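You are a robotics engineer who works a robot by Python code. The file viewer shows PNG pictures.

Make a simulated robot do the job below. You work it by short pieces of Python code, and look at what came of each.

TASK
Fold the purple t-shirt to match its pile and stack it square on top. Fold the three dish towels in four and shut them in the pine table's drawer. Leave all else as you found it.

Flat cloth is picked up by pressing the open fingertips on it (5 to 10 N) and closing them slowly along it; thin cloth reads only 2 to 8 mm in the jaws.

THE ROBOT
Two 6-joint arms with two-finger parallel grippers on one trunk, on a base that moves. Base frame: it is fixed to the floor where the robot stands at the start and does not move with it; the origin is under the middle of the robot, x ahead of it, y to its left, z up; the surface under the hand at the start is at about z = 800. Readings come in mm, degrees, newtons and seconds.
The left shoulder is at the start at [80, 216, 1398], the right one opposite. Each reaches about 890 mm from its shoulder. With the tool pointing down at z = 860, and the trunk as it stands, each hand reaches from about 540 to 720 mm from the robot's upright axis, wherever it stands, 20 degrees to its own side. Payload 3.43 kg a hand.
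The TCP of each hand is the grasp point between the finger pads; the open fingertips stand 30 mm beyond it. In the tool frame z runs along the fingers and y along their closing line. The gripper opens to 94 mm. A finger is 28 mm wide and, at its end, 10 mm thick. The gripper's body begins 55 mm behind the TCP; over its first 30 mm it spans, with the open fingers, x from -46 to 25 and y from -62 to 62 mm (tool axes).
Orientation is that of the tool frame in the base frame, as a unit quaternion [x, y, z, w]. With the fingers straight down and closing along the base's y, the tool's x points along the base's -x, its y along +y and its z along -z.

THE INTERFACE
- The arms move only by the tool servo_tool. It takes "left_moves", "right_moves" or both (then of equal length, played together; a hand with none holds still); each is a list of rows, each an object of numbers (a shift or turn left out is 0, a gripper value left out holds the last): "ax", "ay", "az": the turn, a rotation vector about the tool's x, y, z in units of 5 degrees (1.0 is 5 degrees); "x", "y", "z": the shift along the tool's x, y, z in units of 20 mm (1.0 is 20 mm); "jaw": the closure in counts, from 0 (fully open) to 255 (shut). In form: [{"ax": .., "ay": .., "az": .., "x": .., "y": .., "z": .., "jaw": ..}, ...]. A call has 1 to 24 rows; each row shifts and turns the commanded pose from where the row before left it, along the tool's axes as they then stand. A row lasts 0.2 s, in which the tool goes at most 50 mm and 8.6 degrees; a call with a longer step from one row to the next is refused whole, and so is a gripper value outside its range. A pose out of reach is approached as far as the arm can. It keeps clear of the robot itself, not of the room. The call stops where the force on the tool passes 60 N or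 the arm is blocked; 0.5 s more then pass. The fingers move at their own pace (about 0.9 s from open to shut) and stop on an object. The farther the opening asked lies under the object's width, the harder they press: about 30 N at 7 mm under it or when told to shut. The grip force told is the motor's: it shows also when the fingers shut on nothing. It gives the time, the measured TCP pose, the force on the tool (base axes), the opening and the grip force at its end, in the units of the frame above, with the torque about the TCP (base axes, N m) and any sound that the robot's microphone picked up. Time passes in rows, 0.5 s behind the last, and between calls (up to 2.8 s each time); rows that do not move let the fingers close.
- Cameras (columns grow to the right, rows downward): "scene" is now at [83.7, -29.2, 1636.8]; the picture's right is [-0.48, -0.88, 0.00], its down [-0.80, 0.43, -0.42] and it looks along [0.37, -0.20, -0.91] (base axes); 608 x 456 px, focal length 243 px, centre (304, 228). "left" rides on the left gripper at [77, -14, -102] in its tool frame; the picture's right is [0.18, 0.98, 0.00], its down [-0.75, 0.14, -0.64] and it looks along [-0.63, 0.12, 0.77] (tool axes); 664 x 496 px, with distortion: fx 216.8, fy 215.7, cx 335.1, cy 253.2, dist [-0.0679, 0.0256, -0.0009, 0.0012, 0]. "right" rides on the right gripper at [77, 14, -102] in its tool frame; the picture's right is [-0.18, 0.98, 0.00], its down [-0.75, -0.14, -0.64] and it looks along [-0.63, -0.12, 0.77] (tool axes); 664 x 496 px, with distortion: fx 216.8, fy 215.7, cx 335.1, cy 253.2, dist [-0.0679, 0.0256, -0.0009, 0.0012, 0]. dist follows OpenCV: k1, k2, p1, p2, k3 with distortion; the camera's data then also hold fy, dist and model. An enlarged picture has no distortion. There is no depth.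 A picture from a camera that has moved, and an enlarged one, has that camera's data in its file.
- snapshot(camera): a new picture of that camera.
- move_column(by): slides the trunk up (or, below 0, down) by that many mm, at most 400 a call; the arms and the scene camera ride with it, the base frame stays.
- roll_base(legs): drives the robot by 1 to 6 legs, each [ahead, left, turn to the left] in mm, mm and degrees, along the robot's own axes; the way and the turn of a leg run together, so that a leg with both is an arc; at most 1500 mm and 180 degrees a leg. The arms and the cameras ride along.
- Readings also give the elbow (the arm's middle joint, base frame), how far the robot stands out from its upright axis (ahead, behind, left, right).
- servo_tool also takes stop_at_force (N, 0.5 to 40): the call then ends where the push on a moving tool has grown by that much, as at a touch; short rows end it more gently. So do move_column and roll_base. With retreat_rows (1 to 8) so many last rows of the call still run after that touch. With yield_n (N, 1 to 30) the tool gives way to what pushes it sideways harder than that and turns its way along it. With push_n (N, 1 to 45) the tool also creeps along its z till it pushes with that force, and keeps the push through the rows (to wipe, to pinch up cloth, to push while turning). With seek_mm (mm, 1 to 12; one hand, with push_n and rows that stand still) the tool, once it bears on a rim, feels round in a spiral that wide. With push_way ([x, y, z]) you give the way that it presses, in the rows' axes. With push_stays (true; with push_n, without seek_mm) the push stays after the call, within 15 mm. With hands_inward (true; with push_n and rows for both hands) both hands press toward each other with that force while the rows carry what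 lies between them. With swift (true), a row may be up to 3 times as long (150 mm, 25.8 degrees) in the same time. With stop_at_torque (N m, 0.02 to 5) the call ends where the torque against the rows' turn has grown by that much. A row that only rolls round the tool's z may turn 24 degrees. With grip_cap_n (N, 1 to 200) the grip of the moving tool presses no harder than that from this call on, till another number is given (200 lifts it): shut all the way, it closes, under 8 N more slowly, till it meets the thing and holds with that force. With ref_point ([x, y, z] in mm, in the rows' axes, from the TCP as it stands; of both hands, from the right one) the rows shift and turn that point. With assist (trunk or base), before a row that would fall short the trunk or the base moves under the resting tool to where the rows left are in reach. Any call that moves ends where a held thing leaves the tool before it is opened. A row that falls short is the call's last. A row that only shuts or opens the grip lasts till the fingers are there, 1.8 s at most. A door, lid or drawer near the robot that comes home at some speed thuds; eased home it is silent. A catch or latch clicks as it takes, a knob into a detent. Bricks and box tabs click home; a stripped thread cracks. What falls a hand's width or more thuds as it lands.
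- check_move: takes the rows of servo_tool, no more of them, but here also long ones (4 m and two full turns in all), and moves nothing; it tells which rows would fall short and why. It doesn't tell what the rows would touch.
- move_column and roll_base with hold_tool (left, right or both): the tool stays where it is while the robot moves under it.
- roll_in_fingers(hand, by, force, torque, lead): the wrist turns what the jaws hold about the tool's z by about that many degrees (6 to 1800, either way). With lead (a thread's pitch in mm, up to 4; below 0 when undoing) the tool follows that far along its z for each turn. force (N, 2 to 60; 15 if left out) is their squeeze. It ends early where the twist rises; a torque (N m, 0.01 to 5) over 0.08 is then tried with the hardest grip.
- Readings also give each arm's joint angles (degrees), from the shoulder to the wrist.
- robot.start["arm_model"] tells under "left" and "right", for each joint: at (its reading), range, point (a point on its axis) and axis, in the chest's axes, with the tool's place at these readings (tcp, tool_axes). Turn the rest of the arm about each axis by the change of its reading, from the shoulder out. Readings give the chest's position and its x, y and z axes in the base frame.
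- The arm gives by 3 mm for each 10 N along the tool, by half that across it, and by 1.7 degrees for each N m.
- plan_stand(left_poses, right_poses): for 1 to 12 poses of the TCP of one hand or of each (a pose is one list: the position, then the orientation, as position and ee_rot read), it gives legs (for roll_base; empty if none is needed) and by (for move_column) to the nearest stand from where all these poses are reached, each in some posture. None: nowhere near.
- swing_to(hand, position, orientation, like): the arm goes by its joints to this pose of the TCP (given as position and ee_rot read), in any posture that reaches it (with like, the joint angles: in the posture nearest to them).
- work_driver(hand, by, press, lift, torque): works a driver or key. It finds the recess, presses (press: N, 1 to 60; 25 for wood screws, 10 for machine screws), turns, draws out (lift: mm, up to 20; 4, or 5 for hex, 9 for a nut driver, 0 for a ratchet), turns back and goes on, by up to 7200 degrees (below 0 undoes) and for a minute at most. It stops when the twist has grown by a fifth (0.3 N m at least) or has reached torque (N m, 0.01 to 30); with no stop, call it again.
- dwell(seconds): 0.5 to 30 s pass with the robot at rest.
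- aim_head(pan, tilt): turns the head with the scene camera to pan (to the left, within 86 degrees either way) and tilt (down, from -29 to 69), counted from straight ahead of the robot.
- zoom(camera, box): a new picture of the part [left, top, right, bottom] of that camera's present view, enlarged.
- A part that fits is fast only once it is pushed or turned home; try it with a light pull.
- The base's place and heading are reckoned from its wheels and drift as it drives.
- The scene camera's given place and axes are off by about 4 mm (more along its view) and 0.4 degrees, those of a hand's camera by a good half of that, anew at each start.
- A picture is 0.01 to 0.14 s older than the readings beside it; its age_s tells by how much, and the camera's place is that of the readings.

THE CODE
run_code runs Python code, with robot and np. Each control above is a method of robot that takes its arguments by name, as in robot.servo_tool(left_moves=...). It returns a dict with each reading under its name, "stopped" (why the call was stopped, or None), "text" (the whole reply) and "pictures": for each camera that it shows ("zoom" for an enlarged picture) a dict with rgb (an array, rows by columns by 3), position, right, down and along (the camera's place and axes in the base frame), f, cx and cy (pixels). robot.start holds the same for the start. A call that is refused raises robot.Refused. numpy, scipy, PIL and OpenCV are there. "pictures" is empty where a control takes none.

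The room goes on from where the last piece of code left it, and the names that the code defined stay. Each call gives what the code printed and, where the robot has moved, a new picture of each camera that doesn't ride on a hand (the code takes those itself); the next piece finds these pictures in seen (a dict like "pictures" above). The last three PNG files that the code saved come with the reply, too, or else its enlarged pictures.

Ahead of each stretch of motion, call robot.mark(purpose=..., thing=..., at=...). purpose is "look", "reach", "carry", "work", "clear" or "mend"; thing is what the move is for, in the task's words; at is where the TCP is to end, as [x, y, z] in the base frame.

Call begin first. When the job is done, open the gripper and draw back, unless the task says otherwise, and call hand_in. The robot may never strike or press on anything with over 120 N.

Request:
begin()

```text
The code runs in /workdir/runs/start0.
time: 0.0
left_position: [453.7, -79.4, 949.9]
left_ee_rot: [0.0, 1.0, 0.0, -0.001]
left_ft_force: [0.0, 0.0, 0.0]
left_torque: [0.0, 0.0, 0.0]
left_grip_width: 94.1
left_finger_force: 0.0
left_joint angles: [-38.3, 21.4, 0.0, 89.8, 0.0, -111.3, 38.3]
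left_elbow: [211.0, 112.0, 1075.0]
right_position: [321.8, -412.4, 911.7]
right_ee_rot: [0.0, 1.0, 0.001, -0.001]
right_ft_force: [0.0, 0.0, 0.0]
right_torque: [0.0, 0.0, 0.0]
right_grip_width: 94.1
right_finger_force: 0.1
right_joint angles: [39.2, -5.3, 0.0, 117.0, 0.0, -111.8, -39.2]
right_elbow: [83.0, -218.0, 1034.0]
trunk travel left (down, up): [-730.0, 110.0]
robot x, y, heading: [2.4, 1.8, 0.0]
stands out: [510.0, 330.0, 310.0, 480.0]
chest position: [0.2, -0.1, 1398.2]
chest axes: [[1.0, 0.0, -0.0002], [0.0, 1.0, 0.0001], [0.0002, -0.0001, 1.0]]
head pan, tilt: [-28.5, 65.4]
at 0 s; pictures: scene
```

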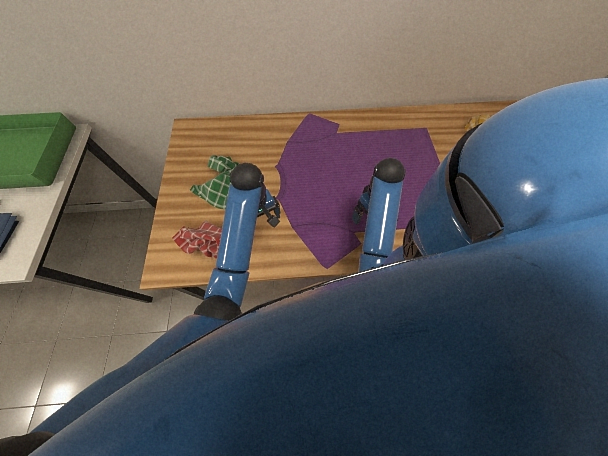

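```python
from PIL import Image
import cv2, json
print(robot.start.keys())
print(robot.start['text'] if 'text' in robot.start else '')
print(robot.start['arm_model'])
def save(p,name,scale=1):
    im=Image.fromarray(p['rgb'])
    if scale!=1: im=im.resize((int(im.width*scale),int(im.height*scale)),Image.LANCZOS)
    im.save(name)
for c in ['left','right']:
    r=robot.snapshot(camera=c)
    p=r['pictures'][c]
    print({k:v for k,v in p.items() if k!='rgb'})
    save(p,c+'.png',1.5)
r=robot.zoom(camera='scene',box=[120,80,520,320])
p=r['pictures']['zoom']; print({k:v for k,v in p.items() if k!='rgb'}, p['rgb'].shape)
save(p,'z.png')
```

```text
dict_keys(['stopped', 'text', 'time', 'left_position', 'left_ee_rot', 'left_ft_force', 'left_torque', 'left_grip_width', 'left_finger_force', 'left_joint angles', 'left_elbow', 'right_position', 'right_ee_rot', 'right_ft_force', 'right_torque', 'right_grip_width', 'right_finger_force', 'right_joint angles', 'right_elbow', 'trunk travel left (down, up)', 'robot x, y, heading', 'stands out', 'chest position', 'chest axes', 'head pan, tilt', 'pictures', 'arm_model'])
time: 0.0
left_position: [453.7, -79.4, 949.9]
left_ee_rot: [0.0, 1.0, 0.0, -0.001]
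left_ft_force: [0.0, 0.0, 0.0]
left_torque: [0.0, 0.0, 0.0]
left_grip_width: 94.1
left_finger_force: 0.0
left_joint angles: [-38.3, 21.4, 0.0, 89.8, 0.0, -111.3, 38.3]
left_elbow: [211.0, 112.0, 1075.0]
right_position: [321.8, -412.4, 911.7]
right_ee_rot: [0.0, 1.0, 0.001, -0.001]
right_ft_force: [0.0, 0.0, 0.0]
right_torque: [0.0, 0.0, 0.0]
right_grip_width: 94.1
right_finger_force: 0.1
right_joint angles: [39.2, -5.3, 0.0, 117.0, 0.0, -111.8, -39.2]
right_elbow: [83.0, -218.0, 1034.0]
trunk travel left (down, up): [-730.0, 110.0]
robot x, y, heading: [2.4, 1.8, 0.0]
stands out: [510.0, 330.0, 310.0, 480.0]
chest position: [0.2, -0.1, 1398.2]
chest axes: [[1.0, 0.0, -0.0002], [0.0, 1.0, 0.0001], [0.0002, -0.0001, 1.0]]
head pan, tilt: [-28.5, 65.4]
{'left': {'at': [-38.29, 21.42, 0.0, 89.84, 0.01, -111.32, 38.3], 'range': [[-107.0, 107.0], [-66.0, 124.0], [0.0, 0.0], [2.0, 147.0], [-164.0, 164.0], [-115.0, 115.0], [-172.0, 172.0]], 'point': [[79.7, 215.8, 102.1], [79.8, 215.8, 0.2], [110.9, 191.1, -101.0], [210.7, 112.4, -323.7], [295.6, 45.4, -321.3], [453.5, -79.3, -242.9], [453.5, -79.3, -312.9]], 'axis': [[-0.0002, 0.0001, 1.0], [-0.6197, -0.7849, 0.0], [0.0, 0.0, 0.0], [-0.6197, -0.7849, 0.0], [-0.7314, 0.5775, -0.3628], [-0.6197, -0.7848, 0.0001], [0.0007, -0.0004, 1.0]], 'slides': [False, False, False, False, False, False, False], 'tcp': [453.4, -79.3, -447.9], 'tool_axes': [[-1.0, 0.0, 0.0007], [0.0, 1.0, 0.0004], [-0.0007, 0.0004, -1.0]]}, 'right': {'at': [39.16, -5.32, 0.0, 116.99, 0.03, -111.79, -39.18], 'range': [[-107.0, 107.0], [-66.0, 124.0], [0.0, 0.0], [2.0, 147.0], [-164.0, 164.0], [-115.0, 115.0], [-172.0, 172.0]], 'point': [[79.7, -215.5, 102.1], [79.8, -215.5, 0.2], [72.0, -209.1, -108.0], [82.4, -217.6, -364.1], [166.2, -285.9, -360.9], [321.8, -412.6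, -281.1], [321.7, -412.5, -351.1]], 'axis': [[0.0002, -0.0001, -1.0], [-0.6315, -0.7753, 0.0], [0.0, 0.0, 0.0], [-0.6315, -0.7753, 0.0], [0.7205, -0.5869, 0.3695], [-0.6314, -0.7755, -0.0005], [-0.0011, 0.0016, -1.0]], 'slides': [False, False, False, False, False, False, False], 'tcp': [321.5, -412.3, -486.1], 'tool_axes': [[-1.0, -0.0005, 0.0011], [-0.0005, 1.0, 0.0016], [-0.0011, 0.0016, -1.0]]}}
{'position': array([ 377.7,  -93.1, 1051.6]), 'right': array([-1.836e-01,  9.830e-01, -8.000e-04]), 'down': array([0.7542, 0.1415, 0.6412]), 'along': array([ 0.6304,  0.1172, -0.7674]), 'f': 216.8, 'cx': 335.1, 'cy': 253.2, 'fy': 215.7, 'dist': array([-0.0679,  0.0256, -0.0009,  0.0012,  0.    ]), 'model': 'radial', 'age_s': 0.043}
{'position': array([ 244.6, -398.1, 1013.7]), 'right': array([ 0.184 ,  0.9829, -0.    ]), 'down': array([ 0.7545, -0.1412,  0.641 ]), 'along': array([ 0.6301, -0.118 , -0.7675]), 'f': 216.8, 'cx': 335.1, 'cy': 253.2, 'fy': 215.7, 'dist': array([-0.0679,  0.0256, -0.0009,  0.0012,  0.    ]), 'model': 'radial', 'age_s': 0.05}
{'position': array([  83.7,  -29.2, 1636.8]), 'right': array([-0.4779, -0.8784,  0.    ]), 'down': array([-0.7987,  0.4345, -0.4162]), 'along': array([ 0.3656, -0.1989, -0.9093]), 'f': 369.7, 'cx': 279.7, 'cy': 270.6, 'age_s': 0.023} (456, 608, 3)
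at 0 s; pictures: left.png, right.png, z.png
```

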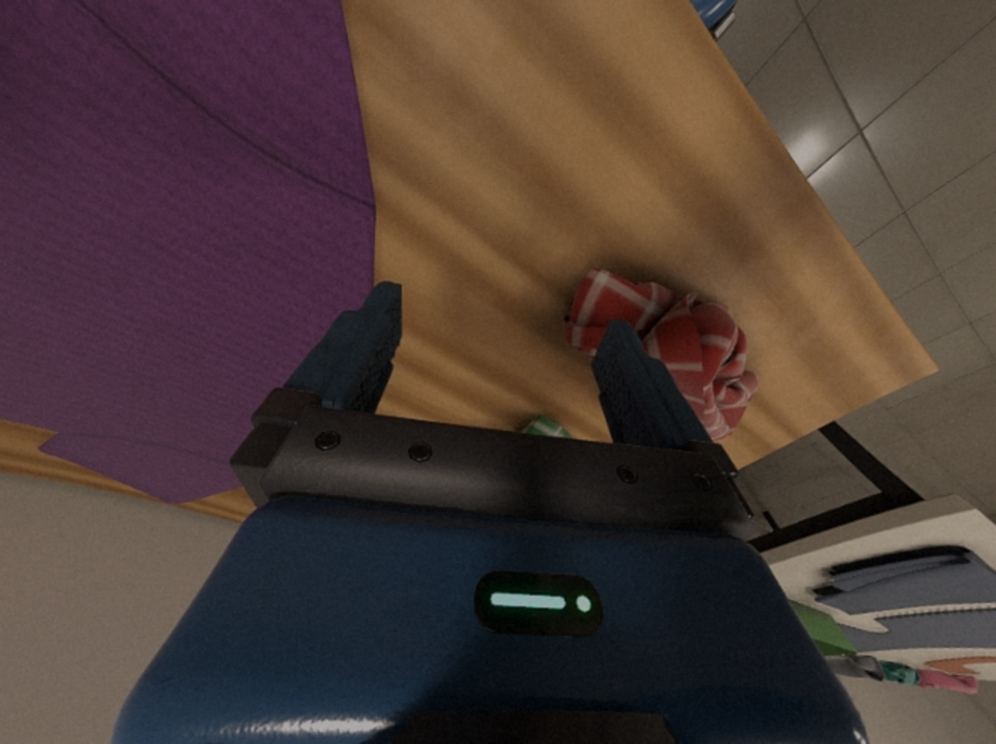

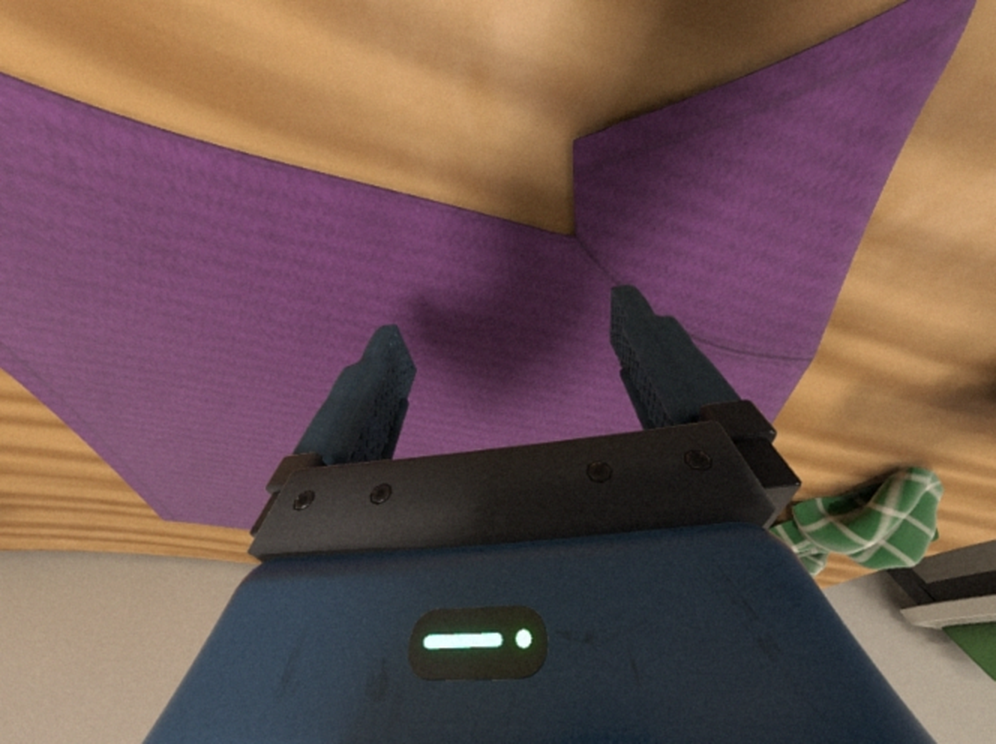

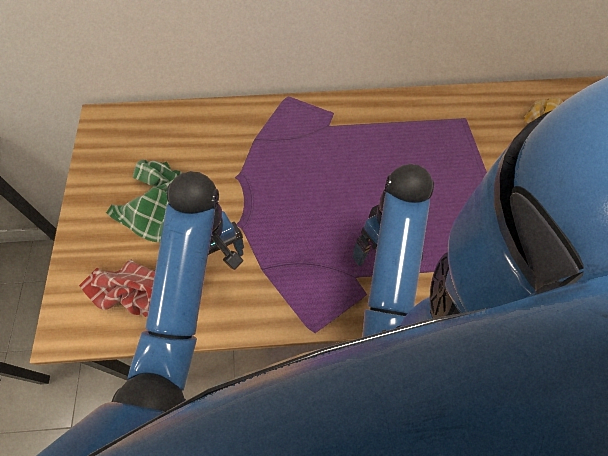

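```python
from scipy.spatial.transform import Rotation as Rot
def ray(p,u,v):
    u=np.asarray(u,float); v=np.asarray(v,float)
    fx=p['f']; fy=p.get('fy',fx)
    if 'dist' in p and p['dist'] is not None:
        K=np.array([[fx,0,p['cx']],[0,fy,p['cy']],[0,0,1]])
        pts=np.stack([u.ravel(),v.ravel()],1).reshape(-1,1,2)
        n=cv2.undistortPointsIter(pts,K,np.array(p['dist']),None,None,(3,50,1e-8)).reshape(-1,2)
        x=n[:,0].reshape(u.shape); y=n[:,1].reshape(u.shape)
    else:
        x=(u-p['cx'])/fx; y=(v-p['cy'])/fy
    d=x[...,None]*np.array(p['right'])+y[...,None]*np.array(p['down'])+np.array(p['along'])
    return d
def onz(p,u,v,z=800):
    d=ray(p,u,v); o=np.array(p['position'])
    t=(z-o[2])/d[...,2]
    return o+t[...,None]*d
def proj(p,P):
    P=np.asarray(P,float)-np.array(p['position'])
    zc=P@np.array(p['along']); x=P@np.array(p['right'])/zc; y=P@np.array(p['down'])/zc
    fx=p['f']; fy=p.get('fy',fx)
    if 'dist' in p and p['dist'] is not None:
        k1,k2,p1,p2,k3=p['dist']; r2=x*x+y*y; s=1+k1*r2+k2*r2*r2+k3*r2**3
        x,y=x*s+2*p1*x*y+p2*(r2+2*x*x), y*s+p1*(r2+2*y*y)+2*p2*x*y
    u=fx*x+p['cx']; v=fy*y+p['cy']
    u=np.where(zc>0,u,-1e4); v=np.where(zc>0,v,-1e4)
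    return np.stack([u,v],-1)
S0=robot.start['pictures']['scene']
for n,(u,v) in dict(fl=(174,119),nl=(140,289),fr=(515,101),nr=(330,276)).items():
    print(n,onz(S0,u,v).round())
robot.mark(purpose='look',thing='the pile of folded t-shirts',at=[453.7,-79.4,949.9])
r=robot.aim_head(pan=35,tilt=45)
print(r['text'])
```

```text
fl [1217.   59.  800.]
nl [486. 386. 800.]
fr [  529. -1466.   800.]
nr [ 216. -204.  800.]
time: 1.7
left_position: [453.7, -79.4, 949.9]
left_ee_rot: [0.0, 1.0, 0.0, -0.001]
left_ft_force: [0.0, 0.0, -0.1]
left_torque: [0.0, 0.0, 0.0]
left_grip_width: 94.1
left_finger_force: 0.1
left_joint angles: [-38.3, 21.4, 0.0, 89.8, 0.0, -111.3, 38.3]
left_elbow: [211.0, 112.0, 1075.0]
right_position: [321.8, -412.4, 911.7]
right_ee_rot: [0.0, 1.0, 0.001, -0.001]
right_ft_force: [0.1, 0.3, 0.0]
right_torque: [-0.05, 0.01, 0.01]
right_grip_width: 94.1
right_finger_force: 0.1
right_joint angles: [39.2, -5.3, 0.0, 117.0, 0.0, -111.8, -39.2]
right_elbow: [83.0, -218.0, 1034.0]
trunk travel left (down, up): [-730.0, 110.0]
robot x, y, heading: [2.4, 1.8, 0.0]
stands out: [510.0, 330.0, 310.0, 480.0]
chest position: [0.2, -0.1, 1398.2]
chest axes: [[1.0, 0.0, -0.0002], [0.0, 1.0, 0.0001], [0.0002, -0.0001, 1.0]]
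head pan, tilt: [34.9, 45.0]
at 2 s; pictures: scene
```

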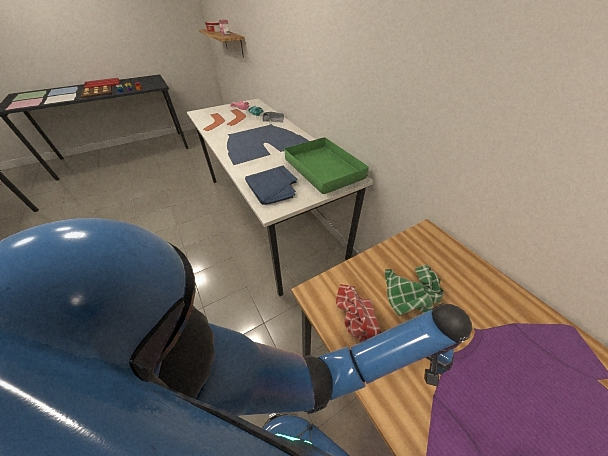

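```python
S1=seen['scene']
r=robot.zoom(camera='scene',box=[180,85,400,250]); save(r['pictures']['zoom'],'z1.png',1.5)
r=robot.zoom(camera='scene',box=[270,210,490,375]); Z1=r['pictures']['zoom']; save(Z1,'z2.png',1.5)
r=robot.zoom(camera='scene',box=[0,50,200,200]); save(r['pictures']['zoom'],'z3.png',1.5)
robot.mark(purpose='look',thing='the pile of folded t-shirts',at=[321.8,-412.4,911.7])
r=robot.aim_head(pan=-65,tilt=42)
```

```text
at 4 s; pictures: scene, z1.png, z2.png, z3.png
```

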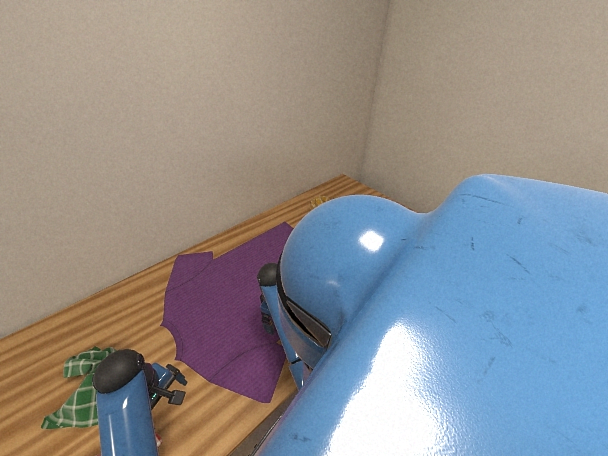

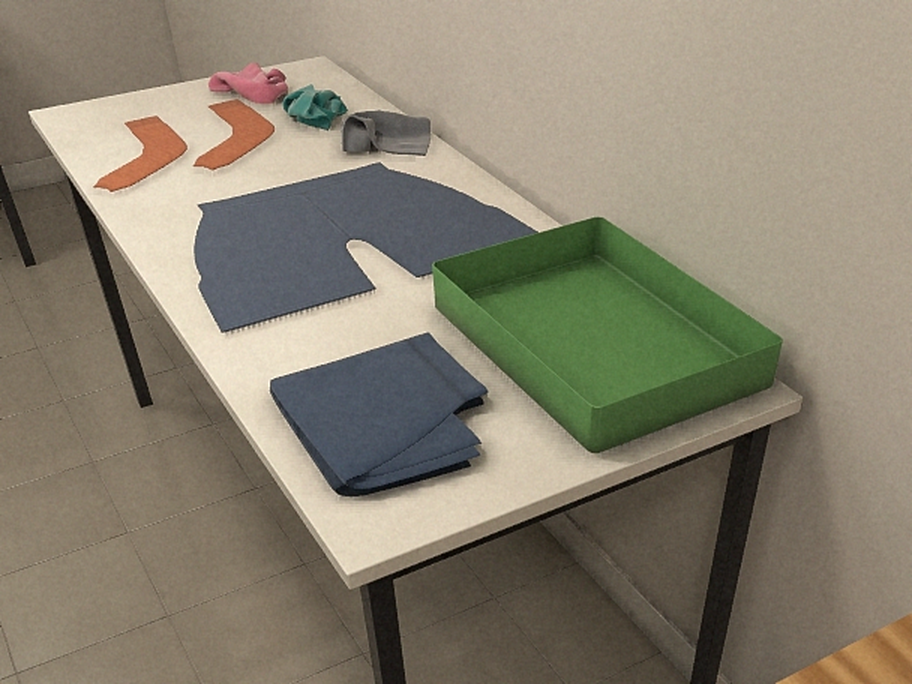

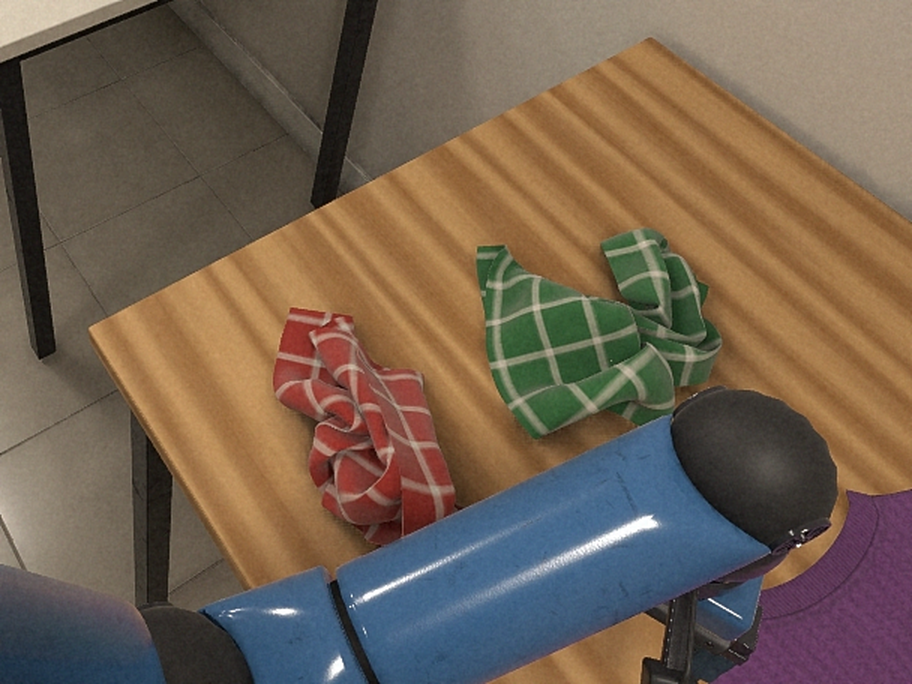

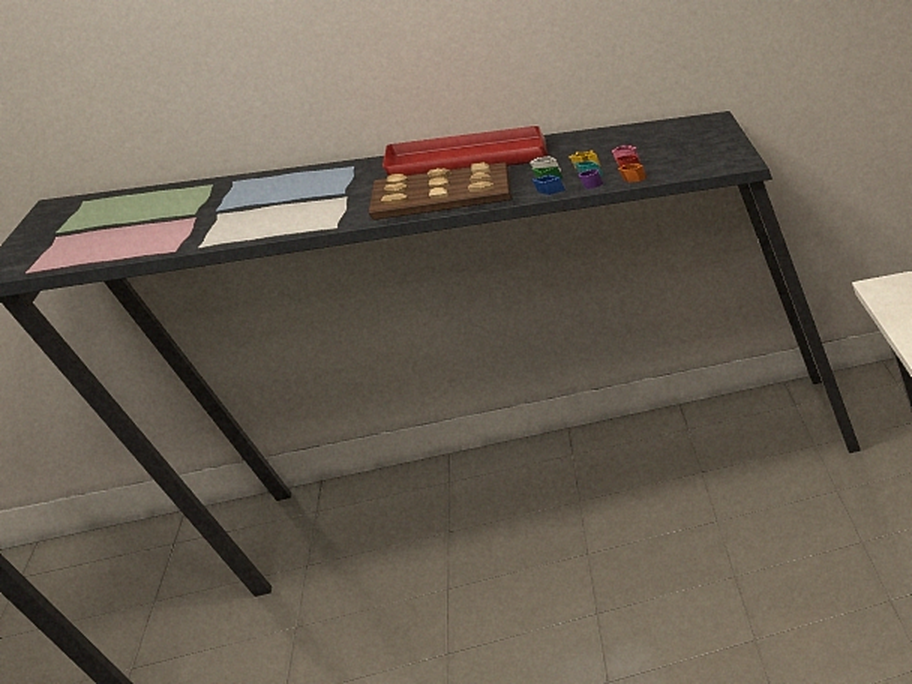

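```python
S2=seen['scene']
for p,n,(u,v) in [(S0,'fl',(174,119)),(S0,'nl',(140,289)),(S0,'n',(330,276)),(S0,'f',(515,101)),(S1,'nl',(291.5,289)),(S1,'fl',(427,219)),(S1,'n',(393,455)),(S2,'fr',(345,175)),(S2,'f',(1,340)),(S2,'r',(384,194))]:
    print(n,onz(p,u,v).round())
TH=np.radians(-24.6)
def setT(th):
    global TH,EX,EY,RT
    TH=th; EX=np.array([np.cos(TH),np.sin(TH),0]); EY=np.array([-np.sin(TH),np.cos(TH),0]); RT=np.array([EX,EY,[0,0,1]]).T
setT(TH)
def T2B(P): return np.asarray(P,float)@RT.T
def B2T(P): return np.asarray(P,float)@RT
from PIL import ImageDraw
def top(p,Xr,Yr,z=800,s=1.0,grid=100,name=None,pts=None):
    # picture: up = +X (table frame), left = +Y
    X=Xr[1]-np.arange(int((Xr[1]-Xr[0])*s))/s; Y=Yr[1]-np.arange(int((Yr[1]-Yr[0])*s))/s
    XX,YY=np.meshgrid(X,Y,indexing='ij')
    P=T2B(np.stack([XX,YY,np.full_like(XX,z)],-1))
    uv=proj(p,P).astype(np.float32)
    im=cv2.remap(np.ascontiguousarray(p['rgb']),uv[...,0],uv[...,1],cv2.INTER_CUBIC)
    if name is None: return im
    return annot(im,Xr,Yr,s,grid,name,pts)
def annot(im,Xr,Yr,s,grid,name,pts=None):
    I=Image.fromarray(im).convert('RGBA'); O=Image.new('RGBA',I.size,(0,0,0,0)); d=ImageDraw.Draw(O)
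    if grid:
        for x in np.arange(np.ceil(Xr[0]/grid)*grid,Xr[1]+1,grid):
            r=(Xr[1]-x)*s; d.line([(0,r),(I.width,r)],fill=(0,255,255,70)); d.text((2,r+1),str(int(x)),fill=(255,255,0,255))
        for y in np.arange(np.ceil(Yr[0]/grid)*grid,Yr[1]+1,grid):
            c=(Yr[1]-y)*s; d.line([(c,0),(c,I.height)],fill=(0,255,255,70)); d.text((c+2,2),str(int(y)),fill=(255,255,0,255))
    if pts is not None:
        for q in pts:
            r=(Xr[1]-q[0])*s; c=(Yr[1]-q[1])*s; d.ellipse([c-3,r-3,c+3,r+3],outline=(0,255,0,255))
    Image.alpha_composite(I,O).convert('RGB').save(name)
    return im
top(S0,(200,1150),(-1300,700),s=0.6,name='t0.png')
top(S2,(200,1150),(-1700,700),s=0.5,name='t2.png')
top(S1,(200,1150),(-1300,700),s=0.6,name='t1.png')
```

```text
fl [1217.   59.  800.]
nl [486. 386. 800.]
n [ 216. -204.  800.]
f [  529. -1466.   800.]
nl [492. 383. 800.]
fl [1225.   52.  800.]
n [ 254. -126.  800.]
fr [  450. -1580.   800.]
f [1192.   37.  800.]
r [  153. -1457.   800.]
at 4 s; pictures: t0.png, t2.png, t1.png
```

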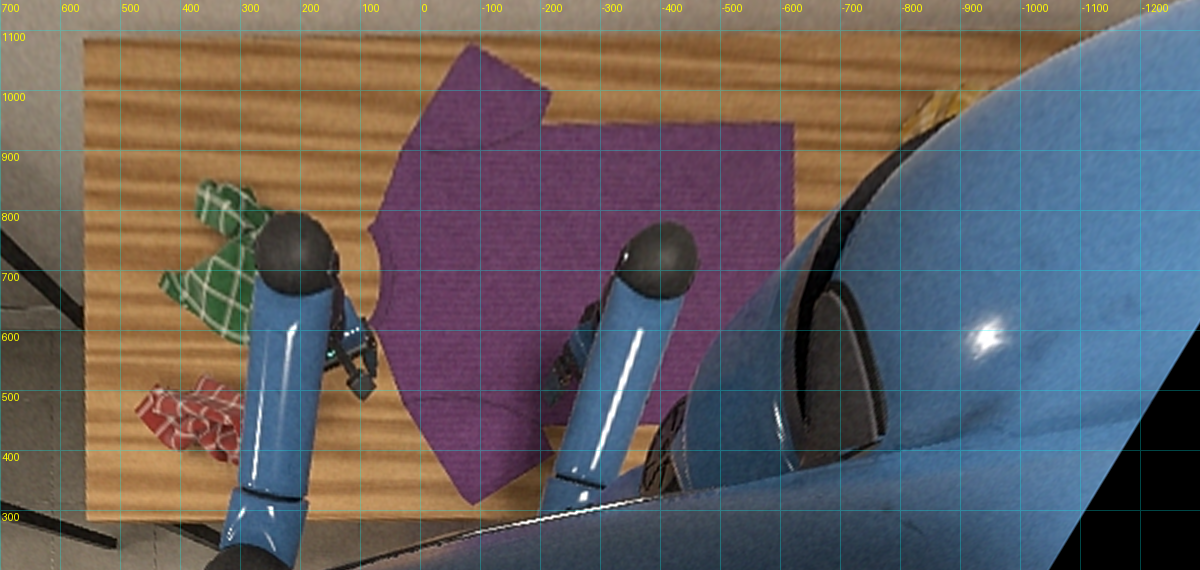

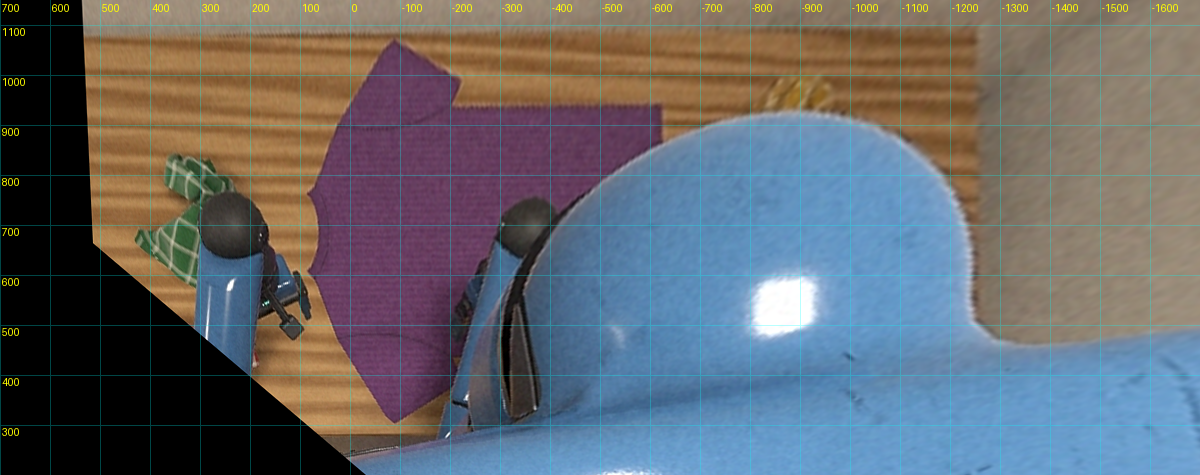

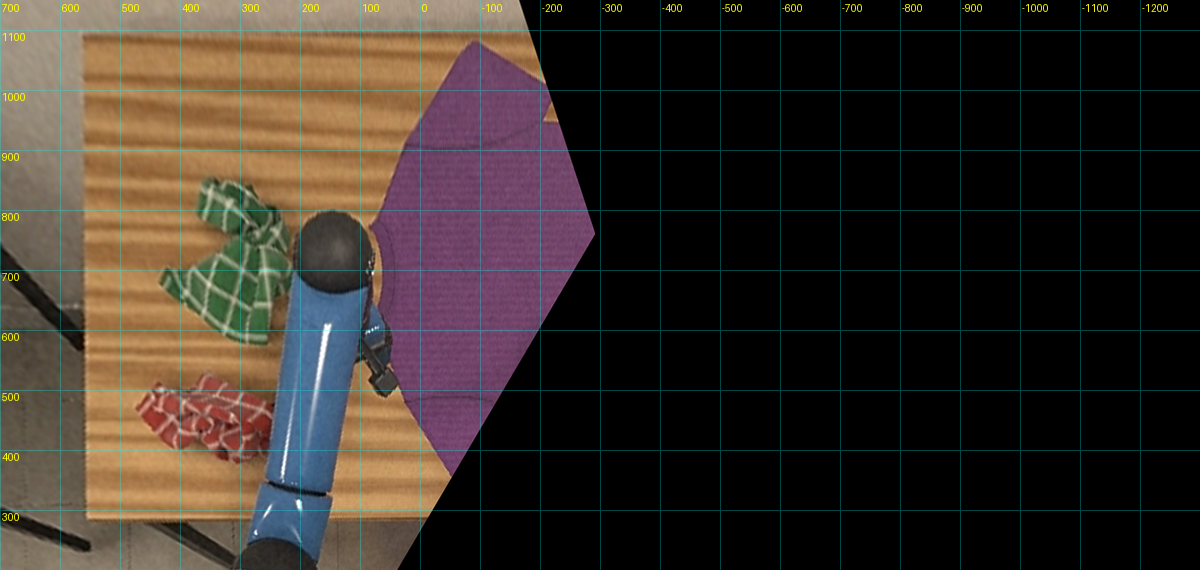

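```python
AM=robot.start['arm_model']
def fk(side,q):
    m=AM[side]; M=np.eye(4); pts=[]
    for i in range(7):
        p=np.array(m['point'][i]); pts.append((M@np.r_[p,1])[:3])
        a=np.array(m['axis'][i])
        if np.linalg.norm(a)<.5: continue
        R=Rot.from_rotvec(a/np.linalg.norm(a)*np.radians(q[i]-m['at'][i])).as_matrix()
        A=np.eye(4); A[:3,:3]=R; A[:3,3]=p-R@p; M=M@A
    return (M@np.r_[m['tcp'],1])[:3], M[:3,:3]@np.array(m['tool_axes']).T, np.array(pts)
for s in ['left','right']:
    p,R,pts=fk(s,[0,0,0,0,0,0,0]); print(s,p.round(1),R.round(2),pts.round(1))
    p,R,pts=fk(s,[0,0,0,90,0,-90,0]); print(s,p.round(1),R.round(2),pts.round(1))
    p,R,pts=fk(s,[10,10,0,90,0,-90,10]); print(s,p.round(1),R.round(2),pts.round(1))
print(onz(S2,360,180,800), B2T(onz(S2,360,180,800)))
for v,u in [(180,360),(0,388)]:
    d=ray(S2,u,v); o=np.array(S2['position']); d=B2T(d); o=B2T(o); t=(1110-o[0])/d[0]; print(o+t*d)
print([m for m in dir(robot) if not m.startswith('_')])
```

```text
left [  80.   215.6 -884.8] [[-1.  0.  0.]
 [ 0.  1. -0.]
 [-0. -0. -1.]] [[ 7.970e+01  2.158e+02  1.021e+02]
 [ 7.980e+01  2.158e+02  2.000e-01]
 [ 7.980e+01  2.157e+02 -1.085e+02]
 [ 1.168e+02  2.158e+02 -3.622e+02]
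 [ 7.980e+01  2.158e+02 -4.639e+02]
 [ 7.990e+01  2.157e+02 -6.798e+02]
 [ 8.000e+01  2.157e+02 -7.498e+02]]
left [ 434.5  215.7 -604.1] [[-1.  0.  0.]
 [ 0.  1. -0.]
 [-0. -0. -1.]] [[ 7.970e+01  2.158e+02  1.021e+02]
 [ 7.980e+01  2.158e+02  2.000e-01]
 [ 7.980e+01  2.157e+02 -1.085e+02]
 [ 1.168e+02  2.158e+02 -3.622e+02]
 [ 2.184e+02  2.158e+02 -3.992e+02]
 [ 4.344e+02  2.157e+02 -3.991e+02]
 [ 4.344e+02  2.157e+02 -4.691e+02]]
left [ 527.1  294.5 -533.4] [[-0.92 -0.34  0.17]
 [-0.34  0.94  0.03]
 [-0.17 -0.03 -0.98]] [[ 7.970e+01  2.158e+02  1.021e+02]
 [ 7.980e+01  2.159e+02  2.000e-01]
 [ 9.840e+01  2.190e+02 -1.069e+02]
 [ 1.776e+02  2.330e+02 -3.503e+02]
 [ 2.826e+02  2.515e+02 -3.691e+02]
 [ 4.920e+02  2.884e+02 -3.315e+02]
 [ 5.040e+02  2.905e+02 -4.004e+02]]
right [  80.  -215.6 -884.8] [[-1.  0.  0.]
 [ 0.  1. -0.]
 [-0. -0. -1.]] [[ 7.970e+01 -2.155e+02  1.021e+02]
 [ 7.980e+01 -2.155e+02  2.000e-01]
 [ 7.980e+01 -2.154e+02 -1.085e+02]
 [ 1.169e+02 -2.155e+02 -3.622e+02]
 [ 7.990e+01 -2.155e+02 -4.639e+02]
 [ 8.000e+01 -2.155e+02 -6.798e+02]
 [ 8.000e+01 -2.156e+02 -7.498e+02]]
right [ 434.4 -215.6 -604.1] [[-1.  0.  0.]
 [ 0.  1. -0.]
 [-0. -0. -1.]] [[ 7.970e+01 -2.155e+02  1.021e+02]
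 [ 7.980e+01 -2.155e+02  2.000e-01]
 [ 7.980e+01 -2.154e+02 -1.085e+02]
 [ 1.169e+02 -2.155e+02 -3.622e+02]
 [ 2.185e+02 -2.155e+02 -3.992e+02]
 [ 4.345e+02 -2.155e+02 -3.991e+02]
 [ 4.345e+02 -2.156e+02 -4.691e+02]]
right [ 527.1 -294.4 -533.3] [[-0.92  0.34  0.17]
 [ 0.34  0.94 -0.03]
 [-0.17  0.03 -0.98]] [[ 7.970e+01 -2.155e+02  1.021e+02]
 [ 7.980e+01 -2.155e+02  2.000e-01]
 [ 9.840e+01 -2.187e+02 -1.068e+02]
 [ 1.777e+02 -2.328e+02 -3.503e+02]
 [ 2.826e+02 -2.513e+02 -3.690e+02]
 [ 4.921e+02 -2.882e+02 -3.314e+02]
 [ 5.040e+02 -2.904e+02 -4.004e+02]]
[  335.97724452 -1558.5400234    800.        ] [  954.27291825 -1277.21999314   800.        ]
[ 1110.         -1500.26334606   643.40633334]
[ 1110.         -1468.81868192  1703.37425442]
['Refused', 'start']
at 4 s; pictures: none, as the robot has not moved
```

```python
R0=np.diag([-1.,1,-1])
def Rz(d): return Rot.from_euler('z',d,degrees=True).as_matrix()
def Ry(d): return Rot.from_euler('y',d,degrees=True).as_matrix()
def Rx(d): return Rot.from_euler('x',d,degrees=True).as_matrix()
LIM=np.array(AM['left']['range'])
L1=np.hypot(37,362.2); L2=np.hypot(37,317.6); a1=np.arctan2(37,362.2); a2=np.arctan2(37,317.6)
def ik_chest(side,p,R):
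    sg=1 if side=='left' else -1
    W=np.asarray(p)-205*R[:,2]; d=W-np.array([79.8,215.7*sg,0])
    yaw=np.degrees(np.arctan2(d[1],d[0])); r=np.hypot(d[0],d[1]); D=np.hypot(r,d[2])
    c=(D*D-L1*L1-L2*L2)/(2*L1*L2)
    if c>0.9999 or c<-1: return [],None
    e=np.arccos(c); q4=e+a1+a2
    u=np.arctan2(r,-d[2])-np.arctan2(L2*np.sin(e),L1+L2*np.cos(e)); q2=u-a1
    el=np.array([79.8+L1*np.sin(u)*np.cos(np.radians(yaw)),215.7*sg+L1*np.sin(u)*np.sin(np.radians(yaw)),-L1*np.cos(u)])
    q2,q4=np.degrees([q2,q4])
    M=(Rz(yaw)@Ry(-(q2+q4))).T@R@R0.T
    b=np.degrees(np.arccos(np.clip(M[2,2],-1,1))); a=np.degrees(np.arctan2(M[1,2],M[0,2])); g=np.degrees(np.arctan2(M[2,1],-M[2,0]))
    w=lambda x:(x+180)%360-180
    return [np.array([yaw*sg,q2,0,q4,a*sg,-b,g*sg]),np.array([yaw*sg,q2,0,q4,w(a+180)*sg,b,w(g+180)*sg])],el
for s in ['left','right']:
    q=[20,30,0,70,25,-80,40]; p,R,_=fk(s,q); print(s,np.round(ik_chest(s,p,R)[0],1))
def margin(q):
    m=np.minimum(q-LIM[:,0],LIM[:,1]-q); m[2]=99; m[3]=min(m[3],q[3]-20); return m.min()
def tool(yaw=0,tilt=0,tdir=0):
    # yaw: turn about vertical (0: closing along robot's y, camera toward the robot); tilt: fingers lean toward direction tdir
    return Rz(tdir)@Ry(-tilt)@Rz(-tdir)@Rz(yaw)@R0
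for H in [1500,1400,1300,1200,1150]:
  for z in [830,900,1000,1200]:
    out=[]
    for tilt in [0,15,30,45]:
        ok=[]
        for x in range(100,1100,5):
            R=tool(0,tilt); tip=np.array([x,215.7,z-30-H]); sol,el=ik_chest('left',tip-30*R[:,2],R)
            if sol and margin(sol[0])>1: ok.append((x,el[2]+H))
        out.append((ok[0][0],ok[-1][0],int(min(o[1] for o in ok))) if ok else None)
    print(H,z,out)
```

```text
left [[  20.   30.    0.   70.   25.  -80.   40.]
 [  20.   30.    0.   70. -155.   80. -140.]]
right [[  20.   30.    0.   70.   25.  -80.   40.]
 [  20.   30.    0.   70. -155.   80. -140.]]
1500 830 [(100, 575, 1135), (145, 630, 1135), (200, 660, 1135), (250, 670, 1135)]
1500 900 [(100, 635, 1135), (145, 690, 1135), (200, 725, 1135), (250, 745, 1135)]
1500 1000 [(100, 690, 1135), (145, 750, 1135), (200, 795, 1135), (250, 820, 1135)]
1500 1200 [(700, 755, 1314), (655, 810, 1228), (460, 865, 1138), (465, 905, 1135)]
1400 830 [(100, 655, 1035), (145, 710, 1035), (200, 750, 1035), (250, 770, 1035)]
1400 900 [(100, 690, 1035), (145, 750, 1035), (200, 795, 1035), (250, 820, 1035)]
1400 1000 [(605, 730, 1109), (325, 790, 1035), (350, 840, 1035), (320, 870, 1035)]
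1400 1200 [(740, 760, 1313), (735, 820, 1229), (670, 875, 1139), (515, 920, 1055)]
1300 830 [(145, 705, 940), (145, 765, 935), (200, 810, 935), (250, 840, 935)]
1300 900 [(605, 730, 1009), (325, 790, 935), (350, 840, 935), (320, 870, 935)]
1300 1000 [(700, 755, 1114), (655, 810, 1028), (460, 865, 938), (465, 905, 935)]
1300 1200 [(750, 750, 1313), (770, 815, 1229), (745, 875, 1141), (665, 925, 1054)]
1200 830 [(640, 740, 940), (530, 800, 855), (390, 850, 835), (390, 885, 835)]
1200 900 [(700, 755, 1014), (655, 810, 928), (460, 865, 838), (465, 905, 835)]
1200 1000 [(740, 760, 1113), (735, 820, 1029), (670, 875, 939), (515, 920, 855)]
1200 1200 [None, (775, 790, 1227), (775, 855, 1140), (730, 910, 1054)]
1150 830 [(685, 750, 942), (630, 810, 858), (430, 860, 785), (450, 900, 785)]
1150 900 [(725, 760, 1015), (700, 820, 927), (605, 870, 839), (495, 915, 788)]
1150 1000 [(750, 755, 1117), (755, 820, 1027), (715, 875, 941), (605, 925, 852)]
1150 1200 [None, (770, 775, 1234), (780, 840, 1140), (750, 900, 1055)]
at 4 s; pictures: none, as the robot has not moved
```

```python
ST=dict(robot.start)
def upd(r):
    for k,v in r.items():
        if k not in('pictures',): ST[k]=v
    return r
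def brief(r=None):
    r=r or ST
    print('t',r.get('time'),'stopped',r.get('stopped'),'base(T)',B2T([*ST['robot x, y, heading'][:2],0])[:2].round(1),round(ST['robot x, y, heading'][2]-np.degrees(TH),2),'H',ST['chest position'][2])
    for s in ['left','right']:
        print(' ',s,'T',B2T(ST[s+'_position']).round(1),'F',B2T(ST[s+'_ft_force']).round(1),'w',ST[s+'_grip_width'],'gf',ST[s+'_finger_force'],'q',ST[s+'_joint angles'])
    for l in r.get('text','').split('\n'):
        k=l.split(':')[0]
        if not(k.startswith(('left_','right_','time','trunk travel','robot x','stands out','chest','head pan'))): print('  >',l)
def leg_to(X,Y,dh=0):
    x,y,h=ST['robot x, y, heading']; tgt=T2B([X,Y,0])[:2]; turn=np.degrees(TH)+dh-h
    d=(Rz(-h)@np.r_[tgt-[x,y],0])[:2]; a=np.radians(turn)
    if abs(a)>1e-4:
        A=np.array([[np.sin(a),-(1-np.cos(a))],[1-np.cos(a),np.sin(a)]])/a; d=np.linalg.solve(A,d)
    return [float(d[0]),float(d[1]),float(turn)]
def base_to(X,Y,dh=0,**k):
    return upd(robot.roll_base(legs=[leg_to(X,Y,dh)],**k))
def mark(purpose,thing,atT): robot.mark(purpose=purpose,thing=thing,at=[float(v) for v in T2B(atT)])
mark('reach','purple t-shirt',[322,-700,1012])
upd(robot.move_column(by=100))
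r=base_to(0,-290); brief(r)
r=upd(robot.aim_head(pan=-30,tilt=52)); print(r['stands out'])
```

```text
t 8.4 stopped None base(T) [  -4.5 -292.1] 0.0 H 1498.1
  left T [ 452.8 -370.3 1049.7] F [ 1.1 -0.  -1.5] w 94.1 gf 0.0 q [-38.3, 21.4, 0.0, 89.8, 0.0, -111.3, 38.3]
  right T [ 321.6 -703.5 1012.3] F [ 1.5 -1.9  0.2] w 94.1 gf 0.1 q [39.1, -5.3, 0.0, 117.0, 0.0, -111.8, -39.1]
[510.0, 380.0, 320.0, 480.0]
at 10 s; pictures: scene
```

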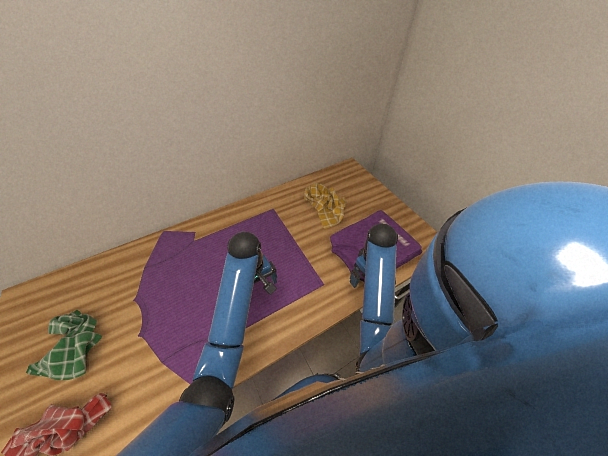

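```python
S3=seen['scene']
r=robot.zoom(camera='scene',box=[310,190,450,295]); ZP=r['pictures']['zoom']; save(ZP,'z1.png',1.5)
r=robot.snapshot(camera='right'); RP=r['pictures']['right']; save(RP,'z2.png',1.5)
top(S3,(200,1150),(-1300,700),s=0.65,name='t0.png')
```

```text
at 10 s; pictures: z1.png, z2.png, t0.png
```

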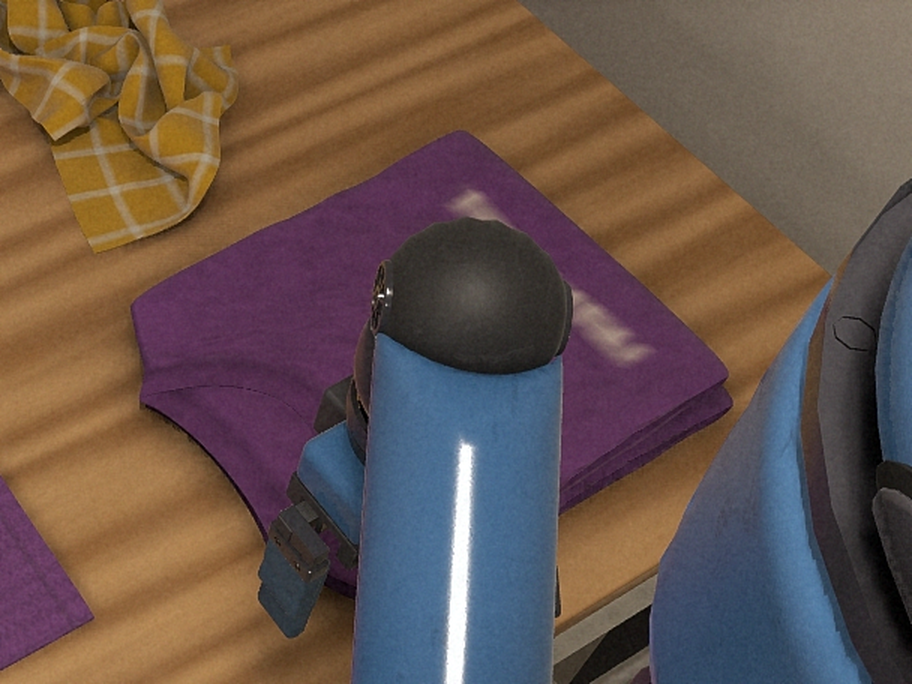

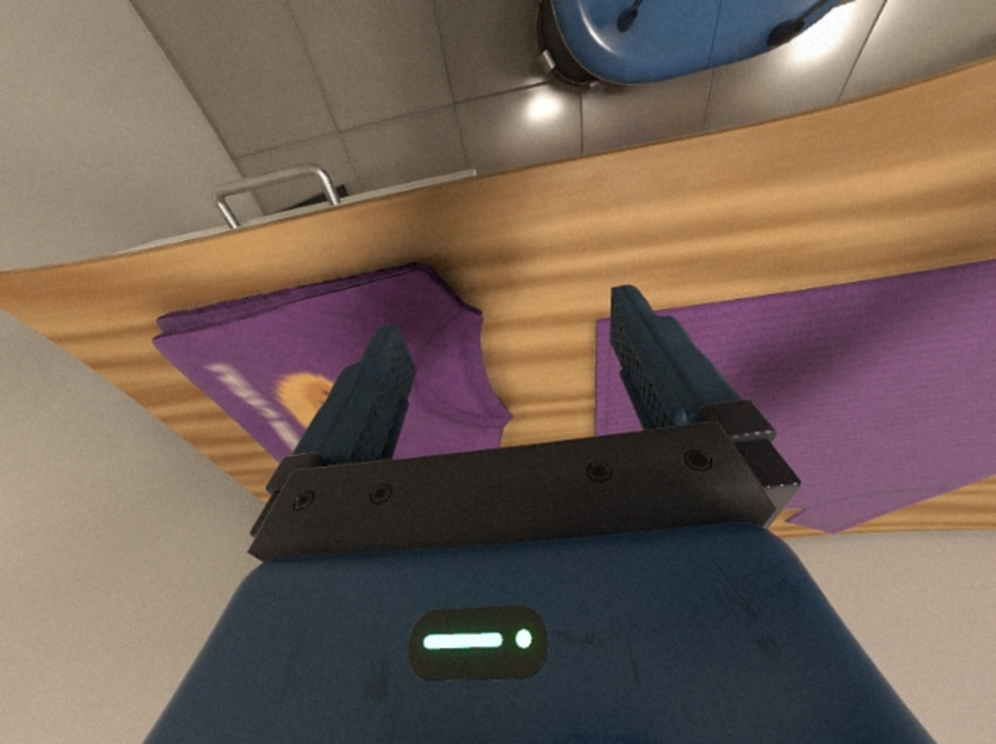

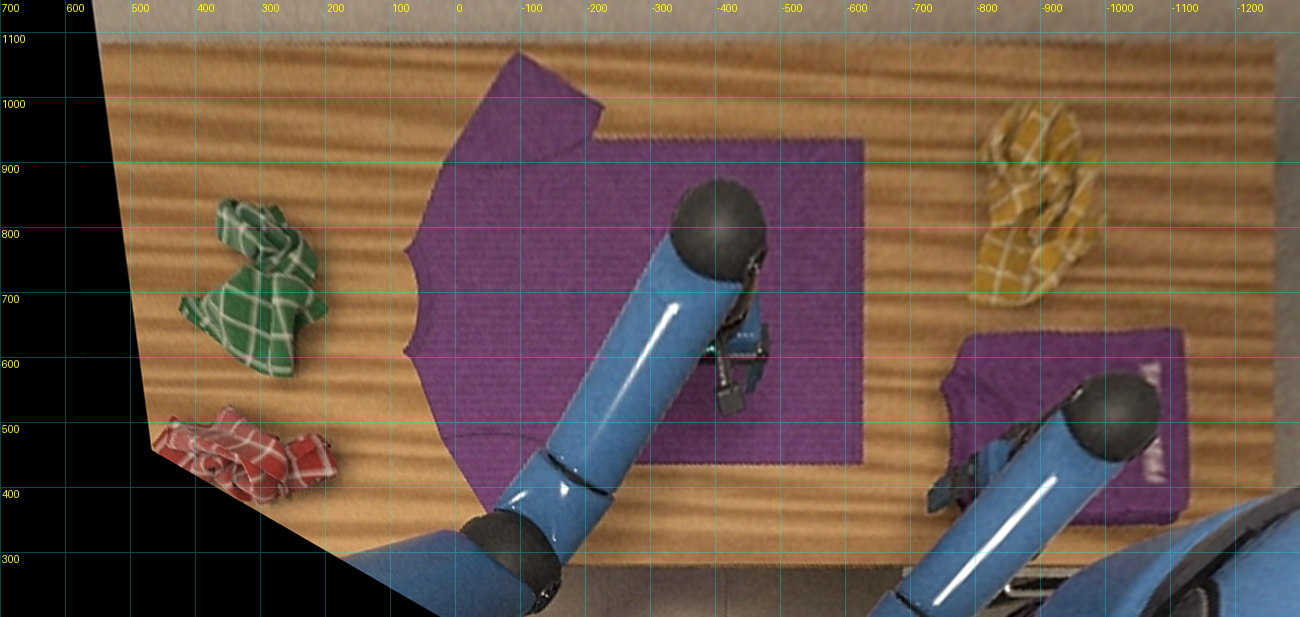

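```python
r=robot.zoom(camera='right',box=[90,130,360,332]); ZR=r['pictures']['zoom']; save(ZR,'z1.png',1.6)
print({k:v for k,v in ZR.items() if k!='rgb'},ZR['rgb'].shape)
r=robot.zoom(camera='right',box=[60,70,340,280]); ZD=r['pictures']['zoom']; save(ZD,'z2.png',1.6)
r=robot.snapshot(camera='left'); LP=r['pictures']['left']; save(LP,'z3.png',1.5)
```

```text
{'position': array([ -66.3, -730.6, 1113.5]), 'right': array([ 5.757e-01,  8.177e-01, -1.000e-04]), 'down': array([ 0.6273, -0.4416,  0.6415]), 'along': array([ 0.5244, -0.3693, -0.7672]), 'f': 508.5, 'cx': 604.4, 'cy': 302.3, 'age_s': 0.024} (498, 664, 3)
at 10 s; pictures: z1.png, z2.png, z3.png
```

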